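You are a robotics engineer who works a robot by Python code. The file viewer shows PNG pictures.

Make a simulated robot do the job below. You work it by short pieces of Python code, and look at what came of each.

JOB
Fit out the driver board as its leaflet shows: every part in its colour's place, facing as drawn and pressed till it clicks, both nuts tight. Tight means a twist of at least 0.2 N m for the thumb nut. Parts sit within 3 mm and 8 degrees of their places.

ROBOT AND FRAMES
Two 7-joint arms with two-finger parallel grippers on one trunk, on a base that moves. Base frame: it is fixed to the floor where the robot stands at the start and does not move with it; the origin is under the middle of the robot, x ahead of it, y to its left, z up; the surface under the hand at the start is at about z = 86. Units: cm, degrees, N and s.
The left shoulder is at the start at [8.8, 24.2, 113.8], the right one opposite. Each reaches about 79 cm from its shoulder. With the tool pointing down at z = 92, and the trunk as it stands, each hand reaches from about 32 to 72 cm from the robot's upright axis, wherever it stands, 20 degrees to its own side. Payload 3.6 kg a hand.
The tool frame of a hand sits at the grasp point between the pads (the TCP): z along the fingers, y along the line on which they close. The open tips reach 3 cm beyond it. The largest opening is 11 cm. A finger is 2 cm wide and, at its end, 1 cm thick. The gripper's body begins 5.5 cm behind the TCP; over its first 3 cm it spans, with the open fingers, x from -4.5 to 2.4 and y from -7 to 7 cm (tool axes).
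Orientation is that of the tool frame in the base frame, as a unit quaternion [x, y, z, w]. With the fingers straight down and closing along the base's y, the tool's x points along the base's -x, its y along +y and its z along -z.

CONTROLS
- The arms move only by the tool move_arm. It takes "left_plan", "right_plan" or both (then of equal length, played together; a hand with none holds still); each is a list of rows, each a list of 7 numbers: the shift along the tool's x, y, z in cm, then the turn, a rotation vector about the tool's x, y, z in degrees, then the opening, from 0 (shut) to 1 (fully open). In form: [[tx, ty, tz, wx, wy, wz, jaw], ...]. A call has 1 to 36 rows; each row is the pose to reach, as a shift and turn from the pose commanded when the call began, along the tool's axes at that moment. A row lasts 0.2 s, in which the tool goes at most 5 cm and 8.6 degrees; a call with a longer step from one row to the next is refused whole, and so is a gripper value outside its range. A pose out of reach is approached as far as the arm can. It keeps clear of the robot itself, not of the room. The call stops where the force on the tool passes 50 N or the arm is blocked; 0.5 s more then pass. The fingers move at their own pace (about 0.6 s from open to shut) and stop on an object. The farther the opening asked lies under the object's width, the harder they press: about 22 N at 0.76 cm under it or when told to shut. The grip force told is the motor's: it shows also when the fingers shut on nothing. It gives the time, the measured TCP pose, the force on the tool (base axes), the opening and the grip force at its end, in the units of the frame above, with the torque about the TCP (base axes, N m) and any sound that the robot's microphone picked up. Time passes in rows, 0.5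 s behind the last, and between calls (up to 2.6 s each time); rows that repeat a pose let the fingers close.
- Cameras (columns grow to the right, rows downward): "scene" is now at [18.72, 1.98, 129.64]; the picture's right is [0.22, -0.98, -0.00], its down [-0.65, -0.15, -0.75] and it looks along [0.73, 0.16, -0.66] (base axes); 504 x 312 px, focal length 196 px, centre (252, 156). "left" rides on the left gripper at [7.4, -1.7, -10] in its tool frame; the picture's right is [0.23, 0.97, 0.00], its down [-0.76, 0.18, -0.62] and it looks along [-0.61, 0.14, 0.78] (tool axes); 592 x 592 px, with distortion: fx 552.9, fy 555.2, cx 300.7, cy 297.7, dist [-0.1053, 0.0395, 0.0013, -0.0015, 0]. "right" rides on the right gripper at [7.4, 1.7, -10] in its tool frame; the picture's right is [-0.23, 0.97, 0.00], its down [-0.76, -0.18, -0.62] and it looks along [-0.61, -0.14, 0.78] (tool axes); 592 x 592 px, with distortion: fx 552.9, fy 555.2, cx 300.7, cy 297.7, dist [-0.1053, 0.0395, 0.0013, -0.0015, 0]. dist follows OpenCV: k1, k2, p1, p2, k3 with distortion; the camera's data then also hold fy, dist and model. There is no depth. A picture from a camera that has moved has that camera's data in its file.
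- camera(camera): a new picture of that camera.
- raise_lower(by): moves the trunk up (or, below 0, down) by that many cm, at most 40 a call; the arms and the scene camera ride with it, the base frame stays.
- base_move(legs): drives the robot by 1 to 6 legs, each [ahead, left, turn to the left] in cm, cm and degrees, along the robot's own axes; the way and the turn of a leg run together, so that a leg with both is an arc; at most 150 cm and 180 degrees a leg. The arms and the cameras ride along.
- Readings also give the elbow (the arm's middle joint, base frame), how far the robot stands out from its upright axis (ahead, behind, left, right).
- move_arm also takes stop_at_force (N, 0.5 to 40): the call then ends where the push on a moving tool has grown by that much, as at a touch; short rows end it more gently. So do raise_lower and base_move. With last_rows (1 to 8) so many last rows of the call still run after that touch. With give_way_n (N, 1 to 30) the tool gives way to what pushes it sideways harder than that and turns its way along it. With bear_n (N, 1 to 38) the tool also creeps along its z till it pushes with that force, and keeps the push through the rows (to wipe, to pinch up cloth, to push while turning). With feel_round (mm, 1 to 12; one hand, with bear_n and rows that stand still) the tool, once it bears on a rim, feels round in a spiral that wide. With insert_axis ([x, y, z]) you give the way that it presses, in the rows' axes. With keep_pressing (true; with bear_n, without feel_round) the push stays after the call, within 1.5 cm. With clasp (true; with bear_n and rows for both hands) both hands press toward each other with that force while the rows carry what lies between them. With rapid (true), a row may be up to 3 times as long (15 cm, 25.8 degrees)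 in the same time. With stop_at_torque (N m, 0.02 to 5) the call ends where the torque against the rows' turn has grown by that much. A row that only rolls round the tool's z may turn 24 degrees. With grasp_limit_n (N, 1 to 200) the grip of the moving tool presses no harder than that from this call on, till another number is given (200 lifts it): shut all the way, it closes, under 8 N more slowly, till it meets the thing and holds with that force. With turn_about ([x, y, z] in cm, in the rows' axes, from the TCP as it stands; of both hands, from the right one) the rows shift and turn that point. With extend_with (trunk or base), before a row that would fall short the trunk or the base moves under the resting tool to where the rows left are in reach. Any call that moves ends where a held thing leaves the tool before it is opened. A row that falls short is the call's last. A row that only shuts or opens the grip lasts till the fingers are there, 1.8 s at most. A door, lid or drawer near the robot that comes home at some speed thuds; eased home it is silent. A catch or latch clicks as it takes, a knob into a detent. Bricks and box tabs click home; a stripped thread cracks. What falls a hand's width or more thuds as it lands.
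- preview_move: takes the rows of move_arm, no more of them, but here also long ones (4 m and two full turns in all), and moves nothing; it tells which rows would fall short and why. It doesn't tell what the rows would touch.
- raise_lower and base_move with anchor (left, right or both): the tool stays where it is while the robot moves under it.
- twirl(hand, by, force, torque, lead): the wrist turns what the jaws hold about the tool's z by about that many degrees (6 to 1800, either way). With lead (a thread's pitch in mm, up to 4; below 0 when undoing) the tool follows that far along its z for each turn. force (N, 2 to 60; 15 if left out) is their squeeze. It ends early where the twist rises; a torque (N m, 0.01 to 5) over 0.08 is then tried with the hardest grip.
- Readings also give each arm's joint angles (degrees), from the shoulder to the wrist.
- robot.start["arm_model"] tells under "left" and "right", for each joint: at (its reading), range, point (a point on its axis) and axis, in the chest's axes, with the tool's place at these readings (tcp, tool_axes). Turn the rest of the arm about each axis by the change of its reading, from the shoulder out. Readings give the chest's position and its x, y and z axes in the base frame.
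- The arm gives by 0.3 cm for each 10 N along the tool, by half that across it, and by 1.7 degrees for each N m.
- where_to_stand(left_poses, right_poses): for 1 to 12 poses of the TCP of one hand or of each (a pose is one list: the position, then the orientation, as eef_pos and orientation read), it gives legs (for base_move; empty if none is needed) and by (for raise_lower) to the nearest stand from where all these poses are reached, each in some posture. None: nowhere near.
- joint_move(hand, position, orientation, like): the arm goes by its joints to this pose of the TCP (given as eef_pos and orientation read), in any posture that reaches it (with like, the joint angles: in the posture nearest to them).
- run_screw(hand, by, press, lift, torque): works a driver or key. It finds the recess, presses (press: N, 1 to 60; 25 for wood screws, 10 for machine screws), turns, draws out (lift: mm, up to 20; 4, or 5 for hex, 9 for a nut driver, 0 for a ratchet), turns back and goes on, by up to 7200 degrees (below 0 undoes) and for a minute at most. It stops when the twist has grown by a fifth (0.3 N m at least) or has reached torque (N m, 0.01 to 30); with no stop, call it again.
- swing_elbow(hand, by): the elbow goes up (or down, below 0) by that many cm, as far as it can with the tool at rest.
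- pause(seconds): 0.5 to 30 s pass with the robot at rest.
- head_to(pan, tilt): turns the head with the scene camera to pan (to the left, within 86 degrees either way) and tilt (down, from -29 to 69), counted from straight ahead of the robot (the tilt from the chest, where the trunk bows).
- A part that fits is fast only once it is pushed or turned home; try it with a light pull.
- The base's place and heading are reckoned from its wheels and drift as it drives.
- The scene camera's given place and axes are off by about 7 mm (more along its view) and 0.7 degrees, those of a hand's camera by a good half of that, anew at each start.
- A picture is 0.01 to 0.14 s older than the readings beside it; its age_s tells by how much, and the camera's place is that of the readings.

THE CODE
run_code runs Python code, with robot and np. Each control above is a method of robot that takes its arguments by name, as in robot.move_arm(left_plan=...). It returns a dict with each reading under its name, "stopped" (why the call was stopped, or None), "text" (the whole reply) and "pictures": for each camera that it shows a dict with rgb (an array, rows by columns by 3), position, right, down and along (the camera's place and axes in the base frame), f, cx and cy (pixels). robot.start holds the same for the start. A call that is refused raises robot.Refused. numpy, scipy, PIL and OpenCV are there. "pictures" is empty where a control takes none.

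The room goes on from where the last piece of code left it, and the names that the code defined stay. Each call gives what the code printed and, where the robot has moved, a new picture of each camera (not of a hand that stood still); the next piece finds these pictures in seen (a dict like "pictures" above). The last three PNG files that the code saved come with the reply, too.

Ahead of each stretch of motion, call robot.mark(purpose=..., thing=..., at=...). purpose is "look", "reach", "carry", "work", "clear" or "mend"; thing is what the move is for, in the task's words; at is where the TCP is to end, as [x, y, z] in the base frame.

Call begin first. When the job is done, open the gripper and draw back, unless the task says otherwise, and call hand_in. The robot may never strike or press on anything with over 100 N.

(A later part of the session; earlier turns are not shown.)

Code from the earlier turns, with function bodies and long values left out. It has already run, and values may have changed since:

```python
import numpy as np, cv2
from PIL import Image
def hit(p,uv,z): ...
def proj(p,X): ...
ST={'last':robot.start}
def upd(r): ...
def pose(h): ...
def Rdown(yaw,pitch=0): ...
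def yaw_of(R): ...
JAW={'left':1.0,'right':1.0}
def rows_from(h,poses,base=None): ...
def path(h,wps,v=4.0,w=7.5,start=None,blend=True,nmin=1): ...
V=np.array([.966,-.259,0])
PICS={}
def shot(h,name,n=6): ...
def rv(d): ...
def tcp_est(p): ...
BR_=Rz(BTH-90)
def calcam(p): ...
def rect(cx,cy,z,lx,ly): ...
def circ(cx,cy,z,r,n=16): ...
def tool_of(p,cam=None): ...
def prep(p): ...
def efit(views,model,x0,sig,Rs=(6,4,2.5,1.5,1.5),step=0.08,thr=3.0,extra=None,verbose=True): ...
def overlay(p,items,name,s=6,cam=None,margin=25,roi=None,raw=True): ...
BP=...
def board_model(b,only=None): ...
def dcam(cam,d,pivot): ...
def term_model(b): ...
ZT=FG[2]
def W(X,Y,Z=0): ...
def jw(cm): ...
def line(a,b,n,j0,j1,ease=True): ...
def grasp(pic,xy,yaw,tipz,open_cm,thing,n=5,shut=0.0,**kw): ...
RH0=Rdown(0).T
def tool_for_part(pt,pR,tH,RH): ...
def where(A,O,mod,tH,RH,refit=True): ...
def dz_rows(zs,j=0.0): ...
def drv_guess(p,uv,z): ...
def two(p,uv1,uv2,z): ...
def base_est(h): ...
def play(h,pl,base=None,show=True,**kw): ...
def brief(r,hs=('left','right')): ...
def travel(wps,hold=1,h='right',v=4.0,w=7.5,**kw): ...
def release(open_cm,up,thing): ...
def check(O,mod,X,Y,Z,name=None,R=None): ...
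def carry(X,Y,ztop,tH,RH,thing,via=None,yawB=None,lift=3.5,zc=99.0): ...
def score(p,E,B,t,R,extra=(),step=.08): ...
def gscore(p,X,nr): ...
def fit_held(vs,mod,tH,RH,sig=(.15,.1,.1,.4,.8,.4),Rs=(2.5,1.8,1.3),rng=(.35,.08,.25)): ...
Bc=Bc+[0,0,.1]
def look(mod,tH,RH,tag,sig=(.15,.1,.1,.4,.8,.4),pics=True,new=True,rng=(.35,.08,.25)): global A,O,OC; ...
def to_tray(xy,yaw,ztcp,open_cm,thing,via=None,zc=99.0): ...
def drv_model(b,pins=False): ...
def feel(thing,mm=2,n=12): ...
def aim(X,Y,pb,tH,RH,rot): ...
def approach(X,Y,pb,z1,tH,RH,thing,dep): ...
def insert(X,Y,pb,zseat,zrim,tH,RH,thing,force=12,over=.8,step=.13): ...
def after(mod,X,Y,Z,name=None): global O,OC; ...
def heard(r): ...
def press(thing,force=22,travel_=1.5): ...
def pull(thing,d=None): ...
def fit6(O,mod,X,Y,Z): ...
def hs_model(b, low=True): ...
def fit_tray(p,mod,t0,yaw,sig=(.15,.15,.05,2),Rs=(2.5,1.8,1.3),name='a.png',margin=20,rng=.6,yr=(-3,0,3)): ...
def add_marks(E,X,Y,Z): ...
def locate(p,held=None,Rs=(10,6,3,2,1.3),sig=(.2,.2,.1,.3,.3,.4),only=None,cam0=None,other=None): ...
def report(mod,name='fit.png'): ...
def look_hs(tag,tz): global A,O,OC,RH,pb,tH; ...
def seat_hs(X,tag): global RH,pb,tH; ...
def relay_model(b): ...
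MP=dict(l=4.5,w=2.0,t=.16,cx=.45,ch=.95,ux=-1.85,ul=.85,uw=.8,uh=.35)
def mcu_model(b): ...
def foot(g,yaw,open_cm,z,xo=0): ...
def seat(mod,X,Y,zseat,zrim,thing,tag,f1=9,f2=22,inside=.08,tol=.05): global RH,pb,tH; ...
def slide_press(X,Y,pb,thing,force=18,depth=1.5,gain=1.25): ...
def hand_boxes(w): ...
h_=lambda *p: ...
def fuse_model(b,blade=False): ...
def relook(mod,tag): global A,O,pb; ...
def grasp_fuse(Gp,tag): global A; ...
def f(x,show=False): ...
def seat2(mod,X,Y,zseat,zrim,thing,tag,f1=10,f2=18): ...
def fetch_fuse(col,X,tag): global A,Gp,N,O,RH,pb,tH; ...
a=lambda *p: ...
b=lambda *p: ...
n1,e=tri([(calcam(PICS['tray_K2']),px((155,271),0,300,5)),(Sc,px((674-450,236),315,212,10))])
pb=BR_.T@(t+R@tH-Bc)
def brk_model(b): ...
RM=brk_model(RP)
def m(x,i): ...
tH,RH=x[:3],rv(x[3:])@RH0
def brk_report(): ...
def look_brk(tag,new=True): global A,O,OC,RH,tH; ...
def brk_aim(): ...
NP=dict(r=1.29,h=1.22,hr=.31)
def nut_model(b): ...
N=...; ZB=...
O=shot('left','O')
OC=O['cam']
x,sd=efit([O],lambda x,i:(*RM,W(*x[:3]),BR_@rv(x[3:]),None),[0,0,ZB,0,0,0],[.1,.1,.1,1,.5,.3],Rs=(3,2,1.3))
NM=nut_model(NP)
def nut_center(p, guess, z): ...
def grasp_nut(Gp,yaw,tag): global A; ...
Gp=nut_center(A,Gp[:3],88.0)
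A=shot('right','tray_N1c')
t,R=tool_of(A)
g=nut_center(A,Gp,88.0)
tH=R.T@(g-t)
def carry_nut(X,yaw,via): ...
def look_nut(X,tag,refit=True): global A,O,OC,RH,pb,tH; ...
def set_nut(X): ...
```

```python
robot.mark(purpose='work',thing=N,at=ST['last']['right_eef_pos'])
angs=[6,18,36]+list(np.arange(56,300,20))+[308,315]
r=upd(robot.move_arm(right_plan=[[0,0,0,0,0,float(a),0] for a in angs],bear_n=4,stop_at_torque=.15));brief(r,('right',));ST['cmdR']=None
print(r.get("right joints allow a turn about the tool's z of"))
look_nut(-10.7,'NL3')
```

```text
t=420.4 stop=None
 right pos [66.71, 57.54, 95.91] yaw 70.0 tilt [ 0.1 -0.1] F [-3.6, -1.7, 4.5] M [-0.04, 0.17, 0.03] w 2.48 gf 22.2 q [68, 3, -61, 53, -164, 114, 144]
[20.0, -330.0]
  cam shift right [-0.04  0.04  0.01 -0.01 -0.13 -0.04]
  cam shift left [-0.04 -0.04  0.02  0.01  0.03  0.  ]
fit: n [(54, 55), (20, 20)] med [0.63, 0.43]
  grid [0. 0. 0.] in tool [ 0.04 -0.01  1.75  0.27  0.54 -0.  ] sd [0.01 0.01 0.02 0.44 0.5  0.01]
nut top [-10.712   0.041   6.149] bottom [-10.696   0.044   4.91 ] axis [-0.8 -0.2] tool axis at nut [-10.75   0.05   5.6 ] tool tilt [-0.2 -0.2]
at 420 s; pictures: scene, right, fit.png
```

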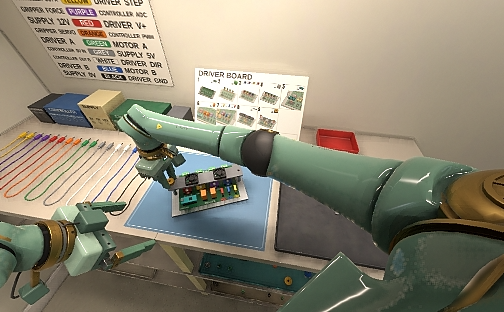

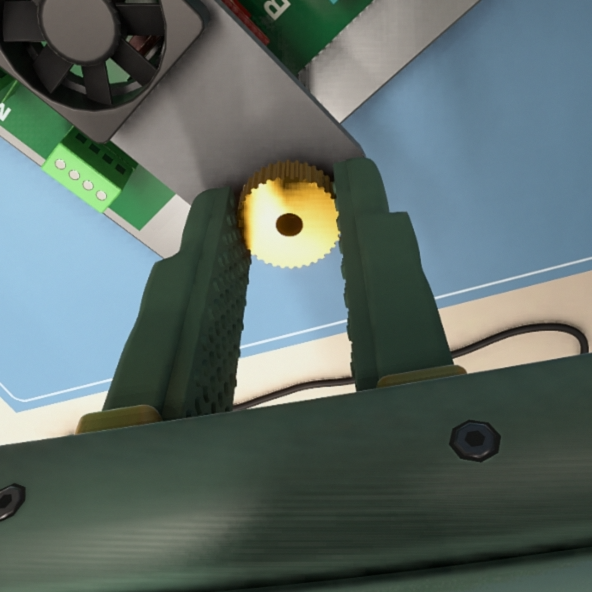

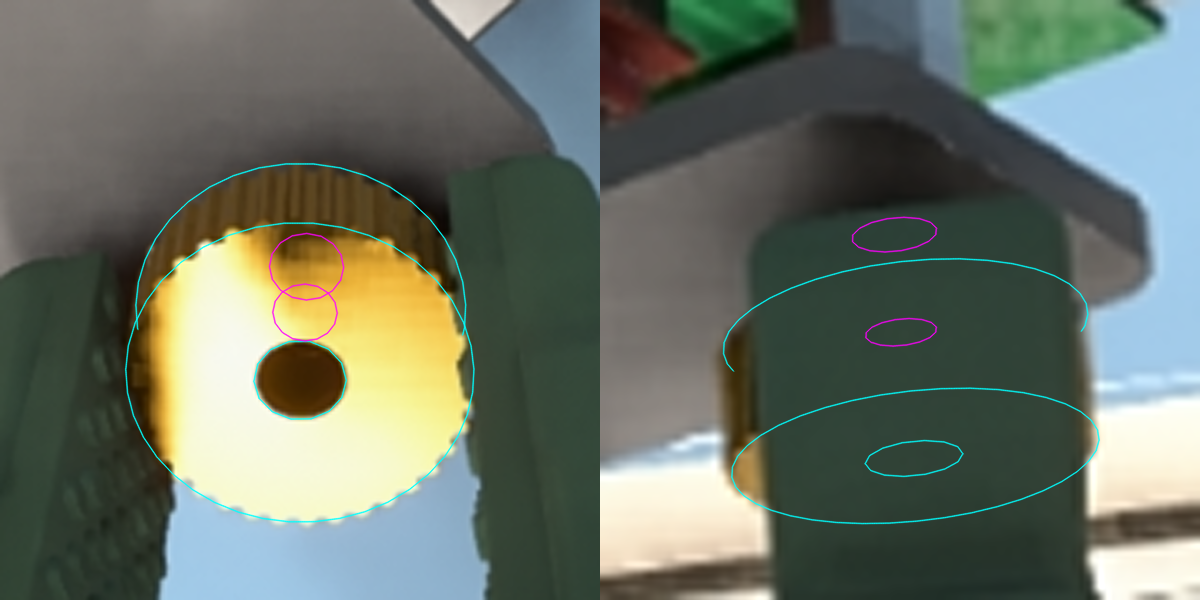

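```python
ok=pull(N)
if ok:
    f=np.array(ST['last']['right_mean force']);R=pose('right')[1];d=R.T@(f*[.012,.012,.03])
    r=upd(robot.move_arm(right_plan=[[*map(float,d),0,0,0,0]]));brief(r,('right',))
    r=upd(robot.twirl(hand='right',by=1800,torque=.3,lead=1.0));print(r['text'])
```

```text
pull from 4.5 [-4.4, -1.2, -1.18] rose 0.00 None
t=421.7 stop=None
 right pos [66.72, 57.55, 95.91] yaw 70.0 tilt [-0.  -0.2] F [-3.1, -0.9, -2.8] M [0.0, 0.01, 0.0] w 2.48 gf 22.3 q [70, 4, -66, 53, -159, 112, 146]
t: 484.2
left_eef_pos: [48.58, 60.73, 102.65]
left_orientation: [0.395, 0.848, -0.074, 0.346]
left_ft_force: [-0.2, 0.2, 1.2]
left_mean force: [-0.06, -0.05, 0.04]
left_moment: [0.01, 0.03, -0.01]
left_width: 11.01
left_finger_force: 0.1
left_joint angles: [66.7, 45.3, -78.6, 121.2, 79.4, -59.8, 11.6]
left_elbow: [15.8, 86.25, 116.58]
right_eef_pos: [66.68, 57.52, 95.87]
right_orientation: [-0.568, 0.823, 0.0, -0.002]
right_ft_force: [0.4, -0.8, -0.4]
right_mean force: [-0.42, -0.35, -0.34]
right_moment: [0.02, 0.0, 0.01]
right_width: 3.94
right_finger_force: 0.1
right_joint angles: [82.8, 6.6, -94.1, 53.9, -124.6, 94.4, 160.5]
right_elbow: [58.03, 30.86, 120.7]
trunk travel left (down, up): [-38.9, 37.4]
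robot x, y, heading: [14.92, 34.67, 29.6]
stands out: [61.8, 32.7, 51.0, 31.7]
chest position: [17.38, 35.94, 127.47]
chest axes: [[0.8654, 0.4946, -0.0801], [-0.4962, 0.8682, 0.0], [0.0695, 0.0398, 0.9968]]
head pan, tilt: [-35.0, 45.0]
fingers rolled: 1080.0
strokes: 7
at 484 s; pictures: scene, right
```

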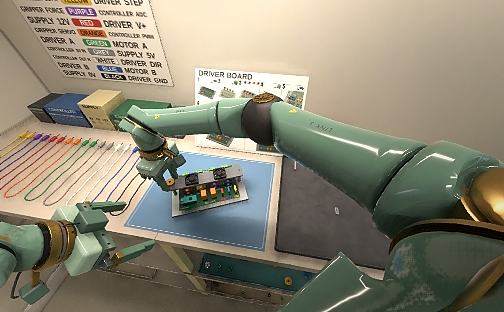

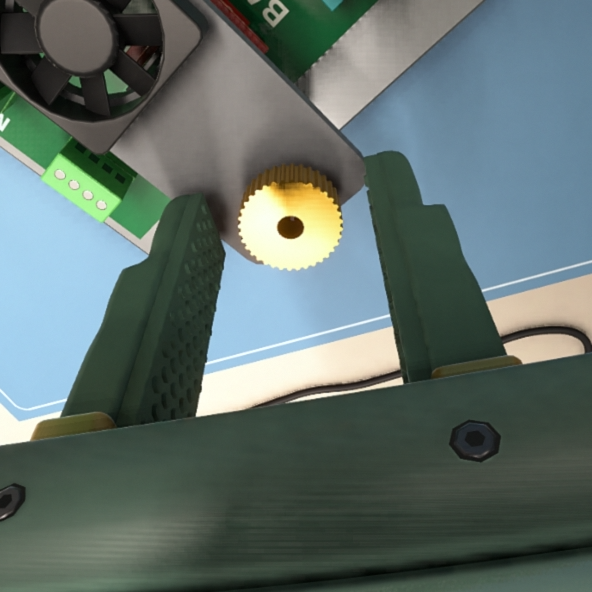

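```python
JAW['right']=jw(3.94)
def nut_state(X,tag,z0):
    global A,O,OC
    A=shot('right',tag+'a');O=shot('left',tag+'o');held=(NM[1],W(X,0,z0),BR_)
    locate(A,held,Rs=(8,4,2,1.3));t,R=tool_of(A)
    locate(O,held,cam0=OC,Rs=(3,1.5),sig=(.05,)*3+(.1,)*3,other=(hand_boxes(A['w']),t,R));OC=O['cam']
    hb=hand_boxes(A['w'])
    x,sd=efit([A,O],lambda x,i:(*NM,W(X+x[0],x[1],x[2]),BR_,None),[0,.03,z0],[.02,.02,.3],Rs=(6,4,2,2),extra=lambda i:[(hb,t,R)] if i else [])
    print('nut top',x.round(3),'tips at',(BR_.T@(t+R@[0,0,ZT]-Bc)).round(2))
    ims=[]
    for p,hw in ((A,90),(O,40)):
        u,v=proj(calcam(p),W(X,0,x[2]-.8)).round().astype(int)
        ims.append(cv2.resize(overlay(p,[(*NM,W(X+x[0],x[1],x[2]),BR_,(0,255,255))],None,s=250/hw,roi=(u-hw,v-hw,u+hw,v+hw),raw=False),(500,500)))
    Image.fromarray(np.concatenate(ims,1)).save('fit.png');return x
x=nut_state(-10.7,'NL4',5.85)
```

```text
cam shift right [ 0.01  0.02 -0.08 -0.11 -0.05 -0.  ]
  cam shift left [ 0.04  0.04 -0.03 -0.01  0.    0.02]
fit: n [(75, 76), (20, 20)] med [0.7, 0.51]
nut top [-5.000e-03  2.000e-02  5.896e+00] tips at [-10.64  -0.02   5.01]
at 484 s; pictures: fit.png
```

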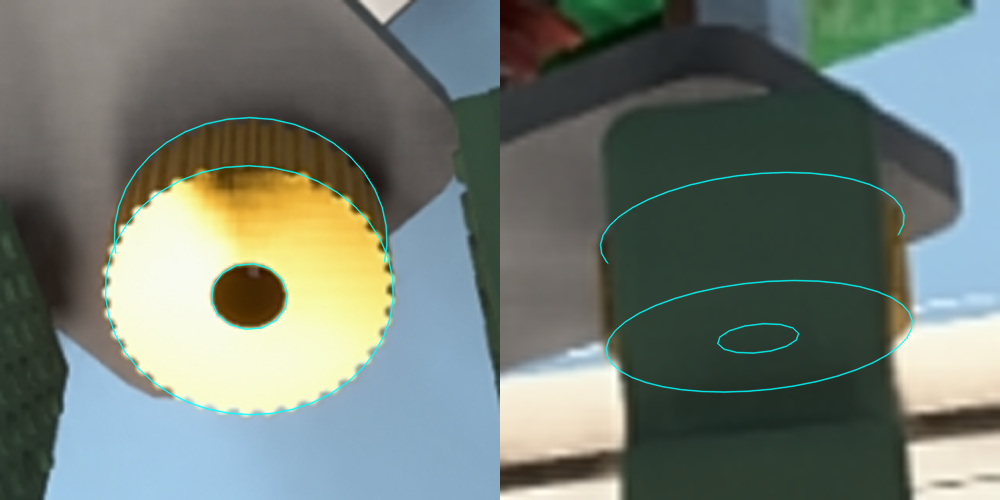

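```python
r=upd(robot.twirl(hand='right',by=1300,torque=.3,lead=1.0));brief(r,('right',));print(r['stopped']);JAW['right']=jw(r['right_width'])
x=nut_state(-10.7,'NL5',5.68)
```

```text
t=515.9 stop=the twist at the wrist rose to the torque asked for
 right pos [66.78, 57.57, 95.76] yaw -165.1 tilt [-0.5  0.4] F [-0.14, 0.75, -0.28] M [-0.04, 0.02, -0.02] w 3.95 gf 0.0 q [88, 5, -107, 53, -108, 85, 37]
 fingers rolled: 209.0
 strokes: 4
the twist at the wrist rose to the torque asked for
  cam shift right [-0.05 -0.07 -0.06  0.2  -0.34  0.17]
  cam shift left [ 0.01 -0.01 -0.01 -0.01  0.   -0.01]
fit: n [(60, 75), (62, 62)] med [0.73, 0.28]
nut top [-0.006 -0.018  5.86 ] tips at [-10.66  -0.05   4.98]
at 516 s; pictures: scene, right, fit.png
```

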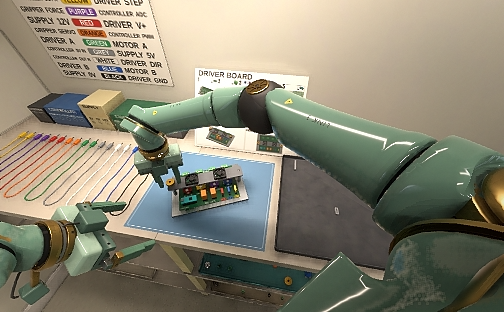

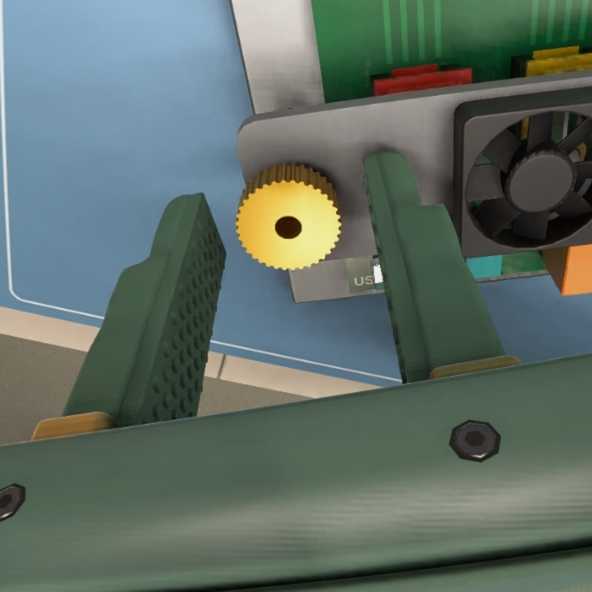

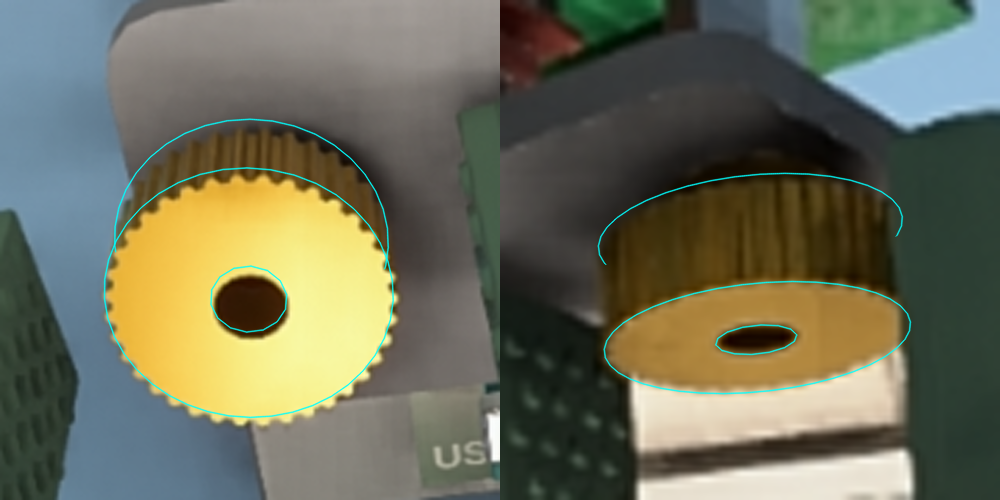

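```python
ims=[]
for tag,z,xy in (('NL',7.164,(-10.6,.035)),('NL5',5.86,(-10.7,0))):
    p=PICS[tag+'o'];q=dict(p);q['rgb']=(255*(p['rgb']/255.)**.55).astype('u1');u,v=proj(calcam(p),W(*xy,z-1)).round().astype(int)
    it=[(circ(0,0,-1.24,.8,30),[],W(*xy,z),BR_,(255,0,0)),(circ(0,0,-1.4,.8,30),[],W(*xy,z),BR_,(0,255,255))]
    o=overlay(q,it,None,s=10,roi=(u-30,v-20,u+30,v+20));ims.append(np.concatenate([o[:,600:],o[:,:600]],0)[::-1,::-1])
Image.fromarray(np.concatenate(ims,1)).save('a.png')
```

```text
at 516 s; pictures: a.png
```

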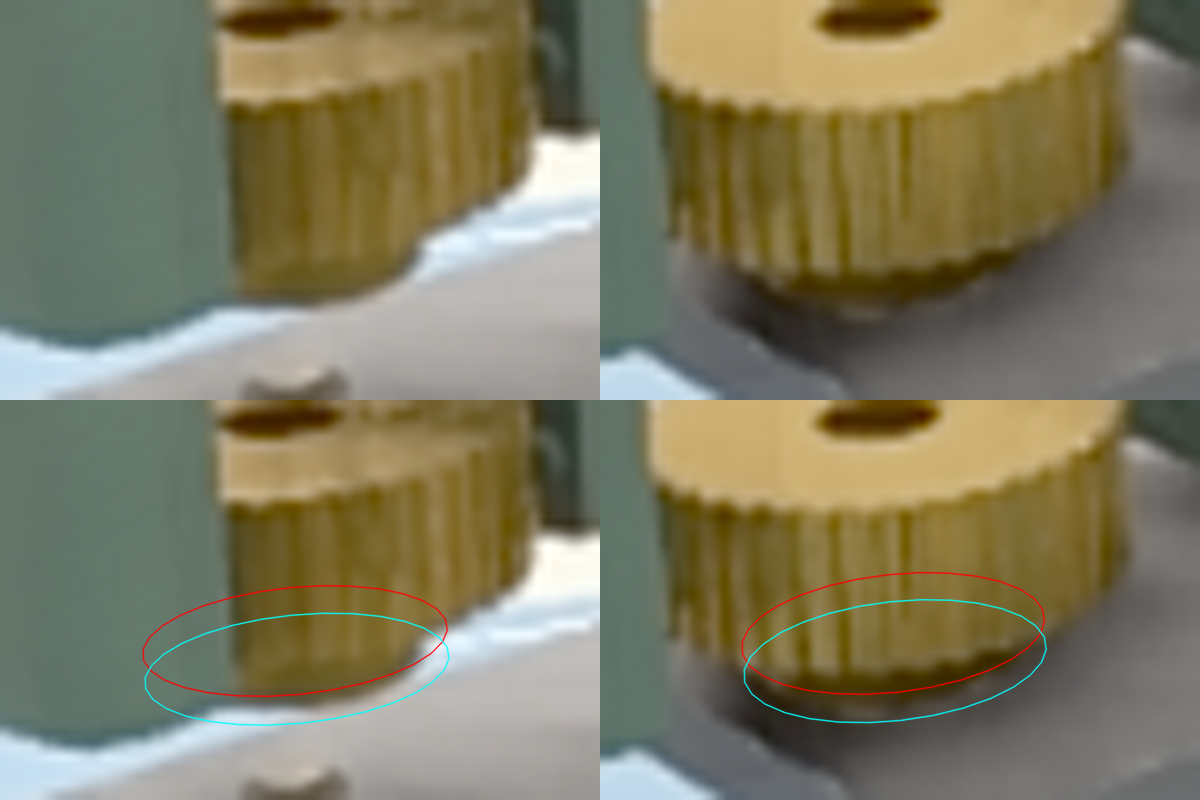

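```python
ST['yaw']=-165.1
p,R=base_est('right');print(p,yaw_of(R))
yaw=-100
robot.mark(purpose='clear',thing=N,at=[float(p[0]),float(p[1]),float(p[2]+4.2)])
r=release(4.0,4.3,N)
r=to_tray(n1[:2],yaw,93.3,4.4,N,via=[[66,28],[62,0]],zc=99.8)
print(r['right_eef_pos'],r['right_joint angles'],r['stopped'],r.get('heard'))
A=shot('right','n2a')
Gp=fit_tray(A,NM,n1,0,yr=(0,),sig=(.15,.15,.05,.01),rng=.5);print(Gp)
Gp=nut_center(A,Gp[:3],88.0);print(Gp)
```

```text
[66.78 57.57 95.76] -165.05492779881752
t=522.4 stop=None
 right pos [59.38, -15.28, 93.32] yaw -99.8 tilt [0.1 0.1] F [-0.2, -0.5, -0.1] M [-0.01, -0.03, 0.01] w 4.37 gf 0.1 q [102, 122, -120, 95, -119, 78, -96]
[59.38, -15.28, 93.32] [102.9, 122.1, -120.7, 95.5, -119.5, 78.9, -96.7] None None
fit: n [(72, 76)] med [0.56]
  tray pose [ 58.94 -15.31  88.02   0.  ] grid [ 8.12 -0.02  0.02  0.  ]
[ 5.89395486e+01 -1.53136090e+01  8.80215494e+01  3.48597506e-09]
[ 58.93206335 -15.32096427  87.9968014 ]
at 522 s; pictures: scene, right, a.png
```

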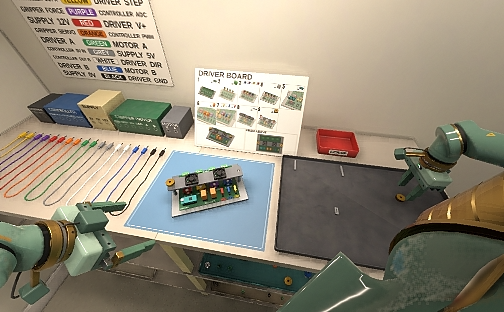

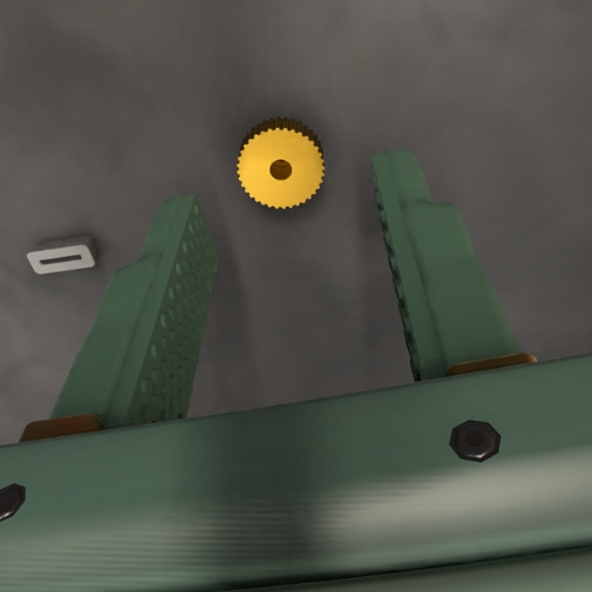

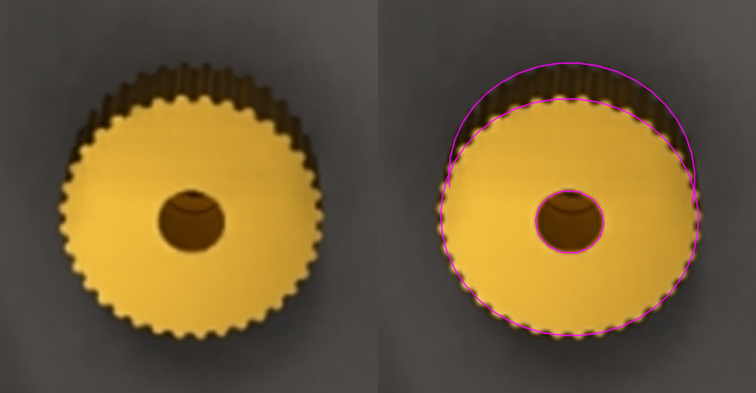

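```python
r=grasp_nut(Gp,yaw,'n2b')
A=shot('right','n2c');t,R=tool_of(A);g=nut_center(A,Gp,88.0);tH=R.T@(g-t);print('tH',tH.round(3),'g',g.round(2), 'RH0',RH0.round(2))
```

```text
shift [0.03 0.03 0.37]
t=525.3 stop=None
 right pos [58.98, -15.2, 89.84] yaw -99.8 tilt [-0.1 -0.1] F [-0.02, -0.54, 0.86] M [0.02, 0.01, 0.04] w 2.52 gf 22.4 q [107, 120, -128, 92, -119, 73, -95]
tH [0.017 0.005 1.838] g [ 58.94 -15.26  88.  ] RH0 [[-1.  0.  0.]
 [ 0.  1.  0.]
 [ 0.  0. -1.]]
at 525 s; pictures: scene, right
```

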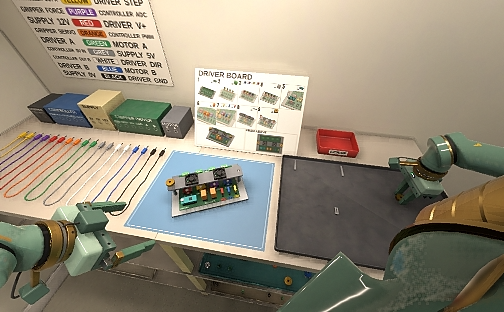

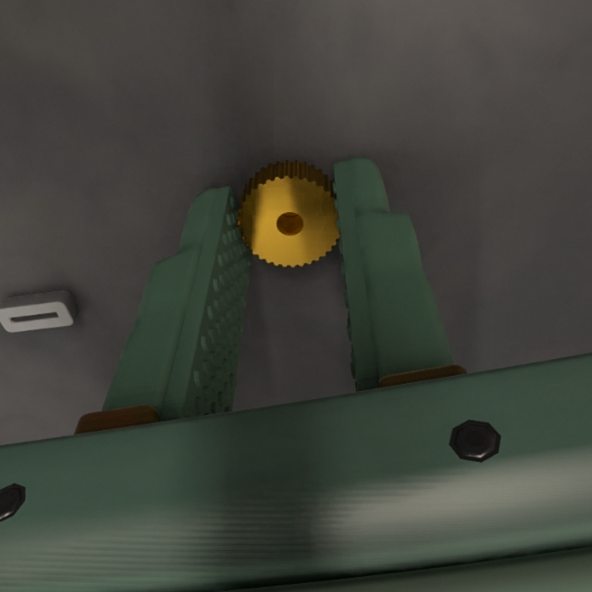

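```python
b=base_est('right');p=b[0]
hov=W(10.7,0,5.22+1.24+1.0+tH[2]);print(hov)
def prev_yaw(ye,via=[[62,0],[67,22]]):
    pts=[p+[0,0,5]]+[np.array([a,b_,99.7]) for a,b_ in via]+[np.r_[hov[:2],99.7]]
    d=np.cumsum([0]+[np.linalg.norm(b_-a) for a,b_ in zip(pts[:-1],pts[1:])]);d/=d[-1]
    wps=[(q,Rdown(-100+(ye+100)*s),0) for q,s in zip(pts,d)]+[(hov,Rdown(ye),0)]
    pl=path('right',wps,start=b,v=4.0,w=7.5)
    return len(pl),robot.preview_move(right_plan=rows_from('right',pl[:36],b))['text']
for ye in (-30,-15,0,10,25):
    print(ye,prev_yaw(ye))
O=shot('left','n2o');print(proj(calcam(O),W(10.7,0,5.2)))
Image.fromarray(O['rgb']).save('o.png')
```

```text
[70.57323263 36.55246182 97.29633708]
-30 (17, 'every row is in reach')
-15 (17, 'every row is in reach')
0 (17, 'every row is in reach')
10 (19, 'every row is in reach')
25 (21, 'every row is in reach')
[231.09913566 250.47772808]
at 525 s; pictures: scene, o.png
```

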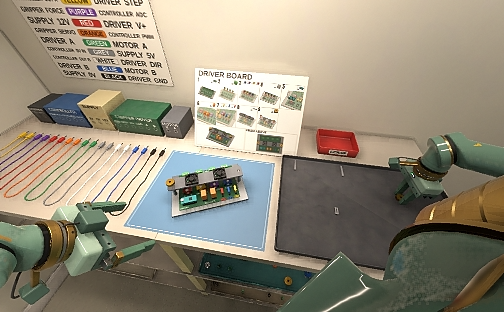

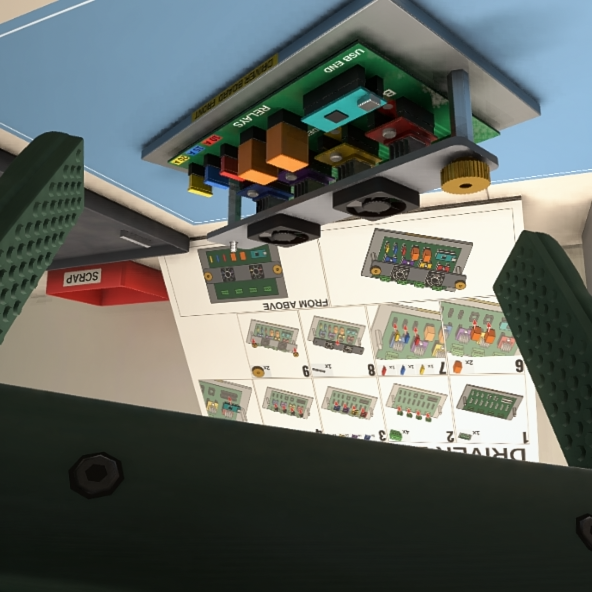

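```python
print([j['range'] for j in robot.start['arm_model']['right']['joints']] if 'joints' in robot.start['arm_model']['right'] else robot.start['arm_model']['right'])
ST['yaw']=-99.8
carry_nut(10.7,5,[[62,0],[67,22]])
look_nut(10.7,'n2d')
```

```text
{'at': [142.32, 35.46, -89.14, 104.57, -98.18, 131.45, -153.43], 'range': [[-66.0, 170.0], [-23.0, 147.0], [-147.0, 147.0], [2.0, 144.0], [-164.0, 164.0], [-164.0, 164.0], [-172.0, 172.0]], 'point': [[1.93, -17.37, 0.02], [1.93, -24.18, 0.02], [6.59, -29.61, 6.05], [18.45, -39.9, 21.5], [22.01, -32.33, 26.35], [26.05, -14.04, 32.05], [27.1, -14.04, 26.65]], 'axis': [[0.0, -1.0, -0.0001], [0.7918, 0.0, -0.6108], [0.4975, -0.5801, 0.6449], [-0.797, -0.0123, 0.6038], [0.2062, 0.9342, 0.2912], [-0.2853, 0.7744, -0.5648], [0.1909, 0.0003, -0.9816]], 'slides': [False, False, False, False, False, False, False], 'tcp': [29.67, -14.03, 13.4], 'tool_axes': [[-0.9816, -0.0006, -0.1909], [-0.0007, 1.0, 0.0002], [0.1909, 0.0003, -0.9816]]}
t=529.6 stop=None
 right pos [70.55, 36.54, 97.26] yaw 5.2 tilt [0. 0.] F [0.2, 0.3, -0.4] M [-0.04, 0.0, -0.02] w 2.52 gf 22.2 q [92, 45, -107, 92, -116, 84, -131]
[330.0, -40.0]
  cam shift right [-0.05 -0.03 -0.14 -0.25  0.12  0.18]
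  cam shift left [0.01 0.01 0.   0.01 0.02 0.02]
fit: n [(55, 58), (33, 34)] med [0.56, 0.44]
  grid [0. 0. 0.] in tool [ 0.02  0.01  1.83  0.11  0.76 -0.  ] sd [0.01 0.01 0.02 0.42 0.54 0.01]
nut top [10.741 -0.098  7.208] bottom [10.747 -0.118  5.968] axis [-0.3  0.9] tool axis at nut [10.75 -0.08  6.73] tool tilt [-0.3  0.1]
at 530 s; pictures: scene, right, fit.png
```

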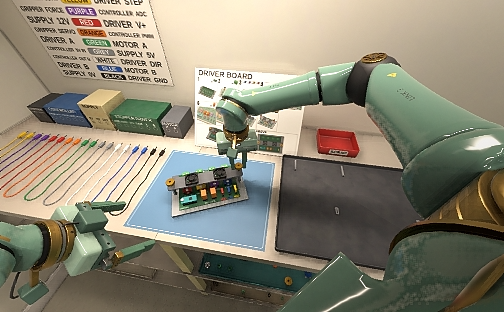

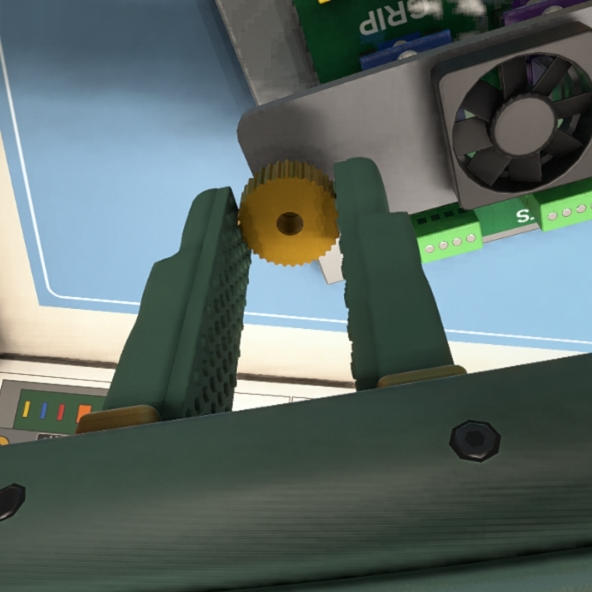

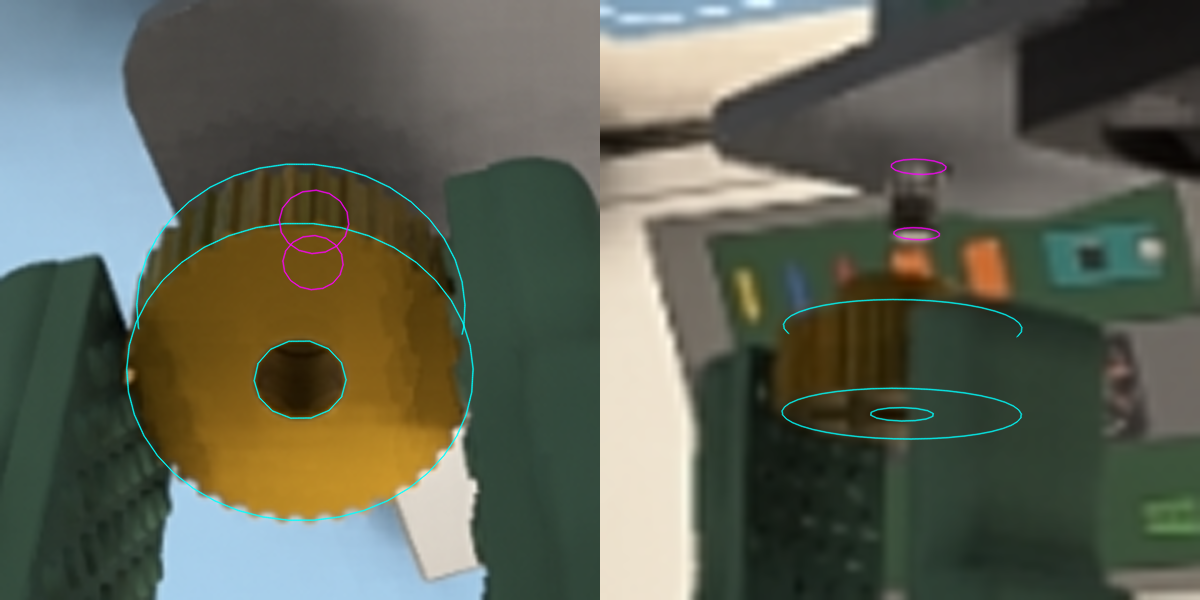

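```python
r=set_nut(10.7)
look_nut(10.7,'n2e',refit=False)
print(r.get("right joints allow a turn about the tool's z of"))
```

```text
t=531.6 stop=stopped in row 8 (right hand): the force on the tool changed by as much as was asked; the commanded pose now l
 right pos [70.59, 36.67, 96.49] yaw 5.2 tilt [0. 0.] F [-0.3, 0.2, -0.3] M [0.0, 0.03, 0.01] w 2.52 gf 21.9 q [91, 44, -107, 91, -117, 83, -131]
  cam shift right [ 0.05 -0.07 -0.08 -0.12  0.03  0.13]
  cam shift left [-0.01 -0.01  0.01  0.01 -0.01  0.  ]
nut top [10.641  0.088  6.477] bottom [10.645  0.086  5.237] axis [-0.2  0.1] tool axis at nut [10.65  0.11  6.  ] tool tilt [-0.2  0.1]
[330.0, -40.0]
at 532 s; pictures: scene, right, fit.png
```

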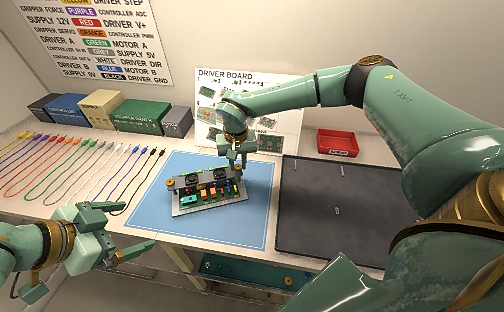

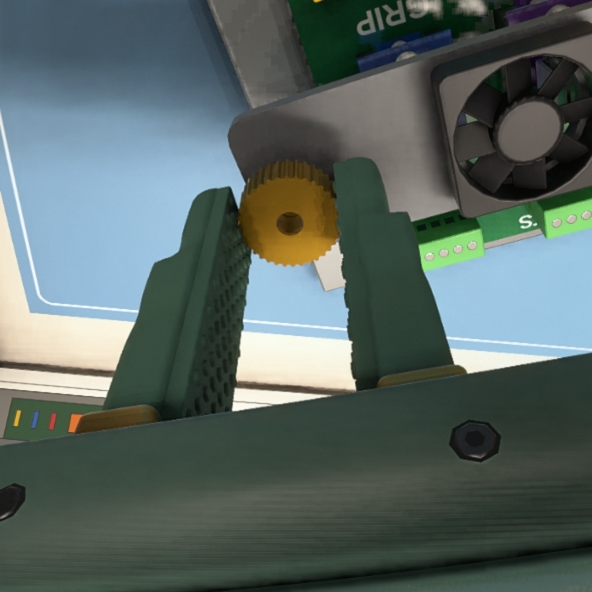

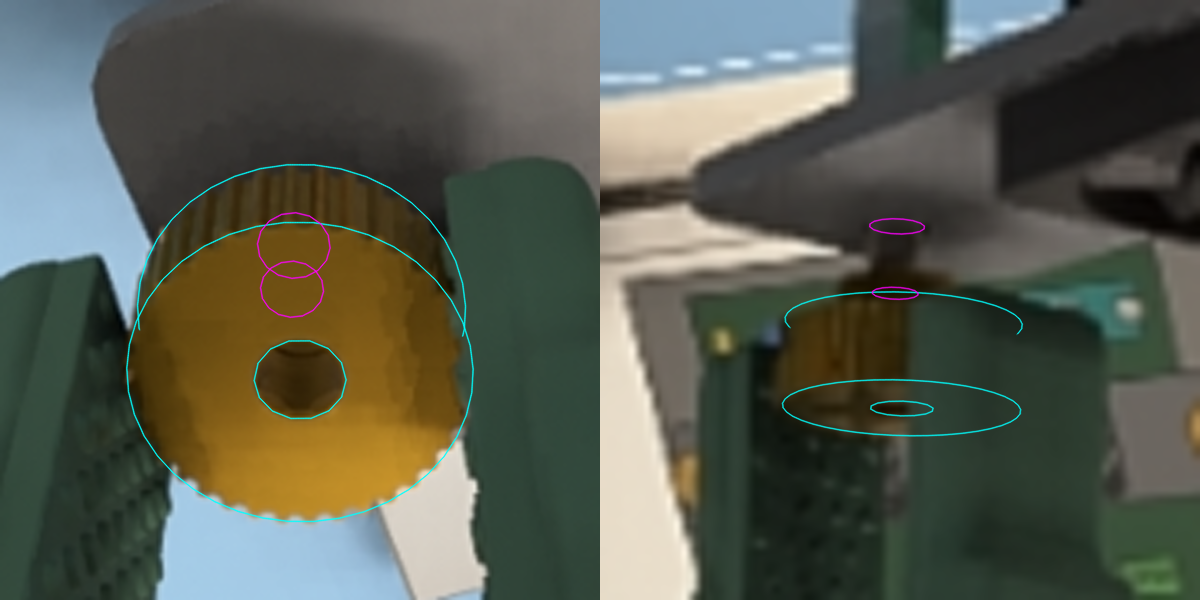

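```python
print(r['text'])
def crop(p,P,hw,s):
    u,v=proj(calcam(p),P).round().astype(int)
    im=p['rgb'][v-hw:v+hw,u-hw:u+hw].astype(np.float32)/255
    im=np.clip(im**0.6,0,1)
    return cv2.resize((im*255).astype(np.uint8),None,fx=s,fy=s,interpolation=cv2.INTER_CUBIC),(u-hw,v-hw)
# average several pictures for less grain
ims=[robot.camera(camera='left')['pictures']['left']['rgb'].astype(np.float32) for _ in range(6)]
O2=dict(O);O2['rgb']=np.mean(ims,0)
c,(u0,v0)=crop(O2,W(10.7,0,5.2),30,16)
Image.fromarray(c).save('o.png');print(u0,v0)
for P in [W(10.7,0,4.44),W(10.7,0,5.22),W(10.7,0,6.477),W(10.8,0,5.22),W(10.7,0.1,5.22)]:
    print((proj(calcam(O),P)-[u0,v0]+.5)*16)
```

```text
t: 531.6
left_eef_pos: [48.58, 60.72, 102.65]
left_orientation: [0.395, 0.848, -0.074, 0.346]
left_ft_force: [0.3, -0.3, -0.2]
left_moment: [0.0, -0.02, 0.01]
left_width: 11.01
left_finger_force: 0.0
left_joint angles: [66.8, 45.4, -78.5, 121.4, 79.5, -60.0, 11.7]
left_elbow: [15.93, 86.05, 116.46]
right_eef_pos: [70.59, 36.67, 96.49]
right_orientation: [-0.045, 0.999, 0.0, 0.0]
right_ft_force: [-0.3, 0.2, -0.3]
right_moment: [0.0, 0.03, 0.01]
right_width: 2.52
right_finger_force: 21.9
right_joint angles: [91.8, 44.4, -107.5, 91.6, -117.0, 83.8, -131.4]
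right_elbow: [61.97, 10.82, 125.17]
right joints allow a turn about the tool's z of: [330.0, -40.0]
trunk travel left (down, up): [-38.8, 37.5]
robot x, y, heading: [14.92, 34.67, 29.6]
stands out: [54.8, 32.7, 51.1, 51.4]
chest position: [17.58, 36.08, 127.49]
chest axes: [[0.8654, 0.4946, -0.0809], [-0.4962, 0.8682, 0.0], [0.0702, 0.0401, 0.9967]]
head pan, tilt: [-35.0, 45.0]
stopped in row 8 (right hand): the force on the tool changed by as much as was asked; the commanded pose now lies on the row's line, as far along as the tool got
203 221
[489.86948073 337.20238253]
[485.73279848 485.590382  ]
[479.12544753 726.96531263]
[474.41912628 489.40176724]
[501.88727936 489.02477582]
at 532 s; pictures: o.png
```

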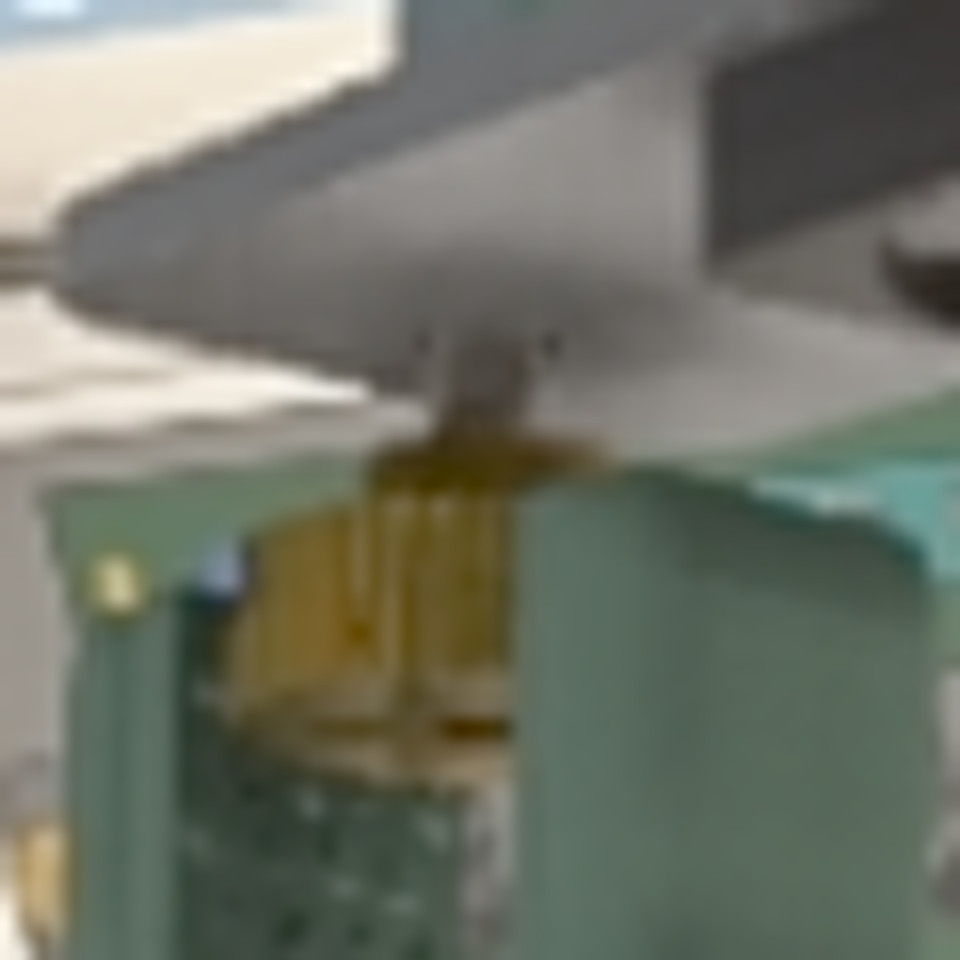

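```python
cur=tool_of(A);d=BR_@np.array([.06,.015,0])
robot.mark(purpose='carry',thing=N,at=[float(v) for v in pose('right')[0]+d-[0,0,.25]])
rows=[list(cur[1].T@(d+[0,0,-z]))+[0,0,0,0] for z in (0,.06,.12,.18,.24,.3,.36,.42,.48)]
r=upd(robot.move_arm(right_plan=[[float(v) for v in q] for q in rows],stop_at_force=3));ST['cmdR']=None
print(r['stopped'],r['right_eef_pos'],r['right_ft_force'],r['right_moment'],r.get('heard'))
look_nut(10.7,'n2f',refit=False)
```

```text
stopped in row 6 (right hand): the force on the tool changed by as much as was asked; the commanded pose now lies on the row's line, as far along as the tool got [70.61, 36.44, 96.24] [-1.8, -0.1, -0.5] [0.01, 0.01, -0.02] None
  cam shift right [ 0.02  0.09 -0.1  -0.12  0.17  0.07]
  cam shift left [-0.01 -0.01  0.    0.01  0.   -0.03]
nut top [10.695  0.051  6.283] bottom [10.699  0.045  5.043] axis [-0.2  0.3] tool axis at nut [10.71  0.07  5.81] tool tilt [-0.2  0.3]
at 533 s; pictures: scene, fit.png
```

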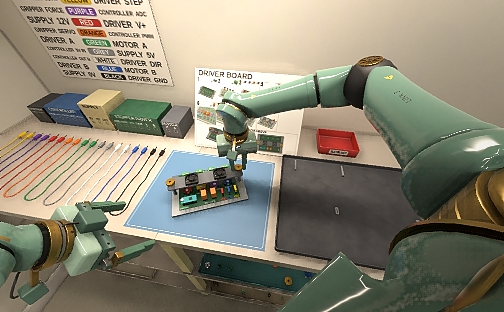

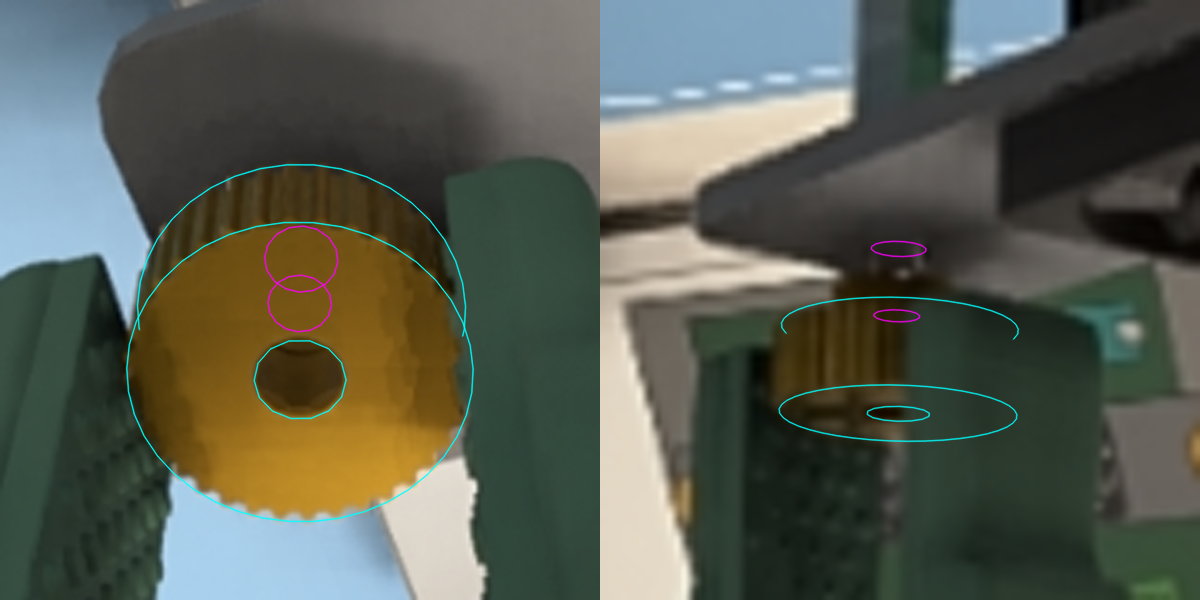

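```python
p0=pose('right')[0]
robot.mark(purpose='work',thing=N,at=[float(v) for v in p0-[0,0,.1]])
angs=[6,18]+list(range(36,297,20))+[308,315]
r=upd(robot.move_arm(right_plan=[[0,0,0,0,0,a,0] for a in angs],bear_n=4,stop_at_torque=.15));ST['cmdR']=None
print(r['stopped'],r['right_eef_pos'],yaw_of(pose('right')[1]),r['right_ft_force'],r['right_moment'],r.get('heard'),r['right_joint angles'])
if r['stopped'] is None: print(pull(N))
look_nut(10.7,'n2g',refit=False)
```

```text
None [70.54, 36.52, 96.04] 50.15837283726875 [-3.4, -1.4, 2.5] [0.02, 0.17, 0.02] None [59.7, 41.7, -60.7, 91.0, -154.0, 116.4, 162.4]
  pull from 2.5 [-0.99, -1.28, -1.84] rose 0.00 None
True
  cam shift right [ 0.04 -0.01 -0.01 -0.3   0.09  0.08]
  cam shift left [ 0.   -0.    0.    0.    0.01 -0.02]
nut top [10.686  0.028  6.247] bottom [10.696  0.022  5.007] axis [-0.5  0.3] tool axis at nut [10.68  0.05  5.77] tool tilt [-0.5  0.3]
at 538 s; pictures: scene, right, fit.png
```

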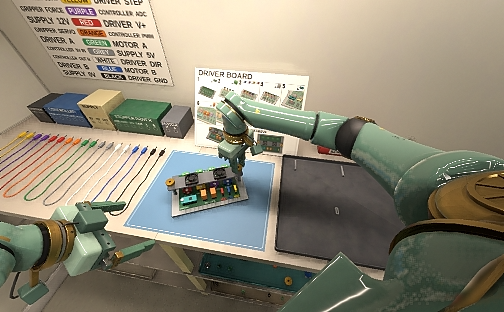

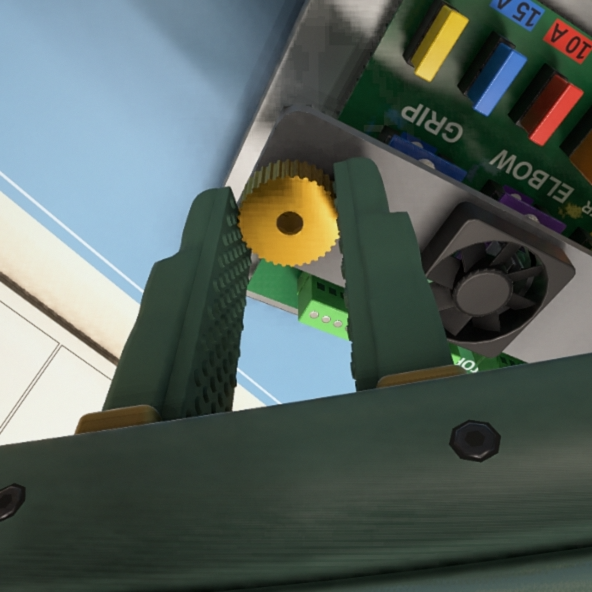

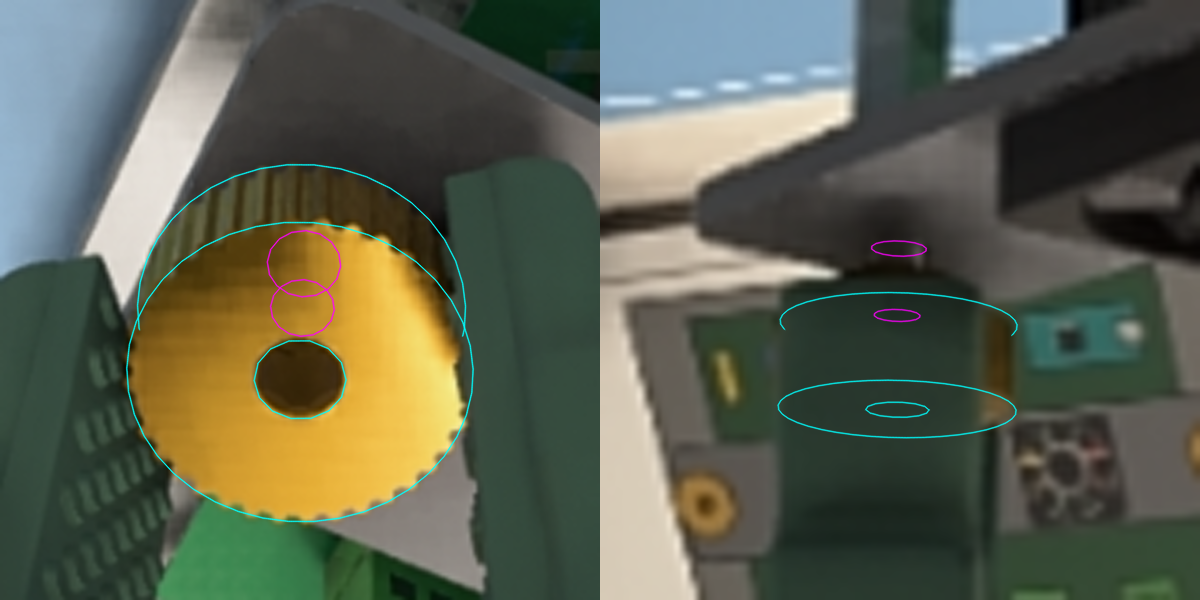

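```python
p0=pose('right')[0]
robot.mark(purpose='work',thing=N,at=[float(v) for v in p0-[0,0,.35]])
r=upd(robot.twirl(hand='right',by=1800,torque=.3,lead=1.0));ST['cmdR']=None;JAW['right']=jw(r['right_width'])
print(r['text'])
x=nut_state(10.7,'n2h',5.95)
```

```text
t: 600.6
left_eef_pos: [48.58, 60.72, 102.65]
left_orientation: [0.396, 0.847, -0.075, 0.346]
left_ft_force: [-0.3, -1.1, -0.2]
left_mean force: [0.21, -0.05, -0.16]
left_moment: [-0.01, -0.01, 0.01]
left_width: 11.01
left_finger_force: 0.1
left_joint angles: [66.8, 45.4, -78.5, 121.4, 79.5, -60.0, 11.7]
left_elbow: [15.93, 86.05, 116.46]
right_eef_pos: [70.63, 36.51, 95.93]
right_orientation: [-0.495, 0.869, 0.001, -0.008]
right_ft_force: [0.4, 0.1, 0.0]
right_mean force: [-0.14, -0.07, -0.46]
right_moment: [-0.02, 0.0, 0.03]
right_width: 4.0
right_finger_force: 0.1
right_joint angles: [62.9, 42.9, -65.7, 90.6, -148.9, 112.8, 156.0]
right_elbow: [59.43, 9.94, 115.29]
trunk travel left (down, up): [-38.8, 37.5]
robot x, y, heading: [14.92, 34.67, 29.6]
stands out: [54.8, 32.7, 51.1, 51.1]
chest position: [17.4, 35.98, 127.46]
chest axes: [[0.8654, 0.4945, -0.0808], [-0.4961, 0.8682, 0.0], [0.0702, 0.0401, 0.9967]]
head pan, tilt: [-35.0, 45.0]
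fingers rolled: 1070.0
strokes: 7
  cam shift right [-0.04 -0.03 -0.05 -0.22 -0.13  0.01]
  cam shift left [ 0.    0.01 -0.01  0.    0.    0.  ]
fit: n [(73, 75), (25, 25)] med [0.72, 0.45]
nut top [-4.000e-03  7.000e-03  5.918e+00] tips at [10.78 -0.07  5.26]
at 601 s; pictures: scene, right, fit.png
```

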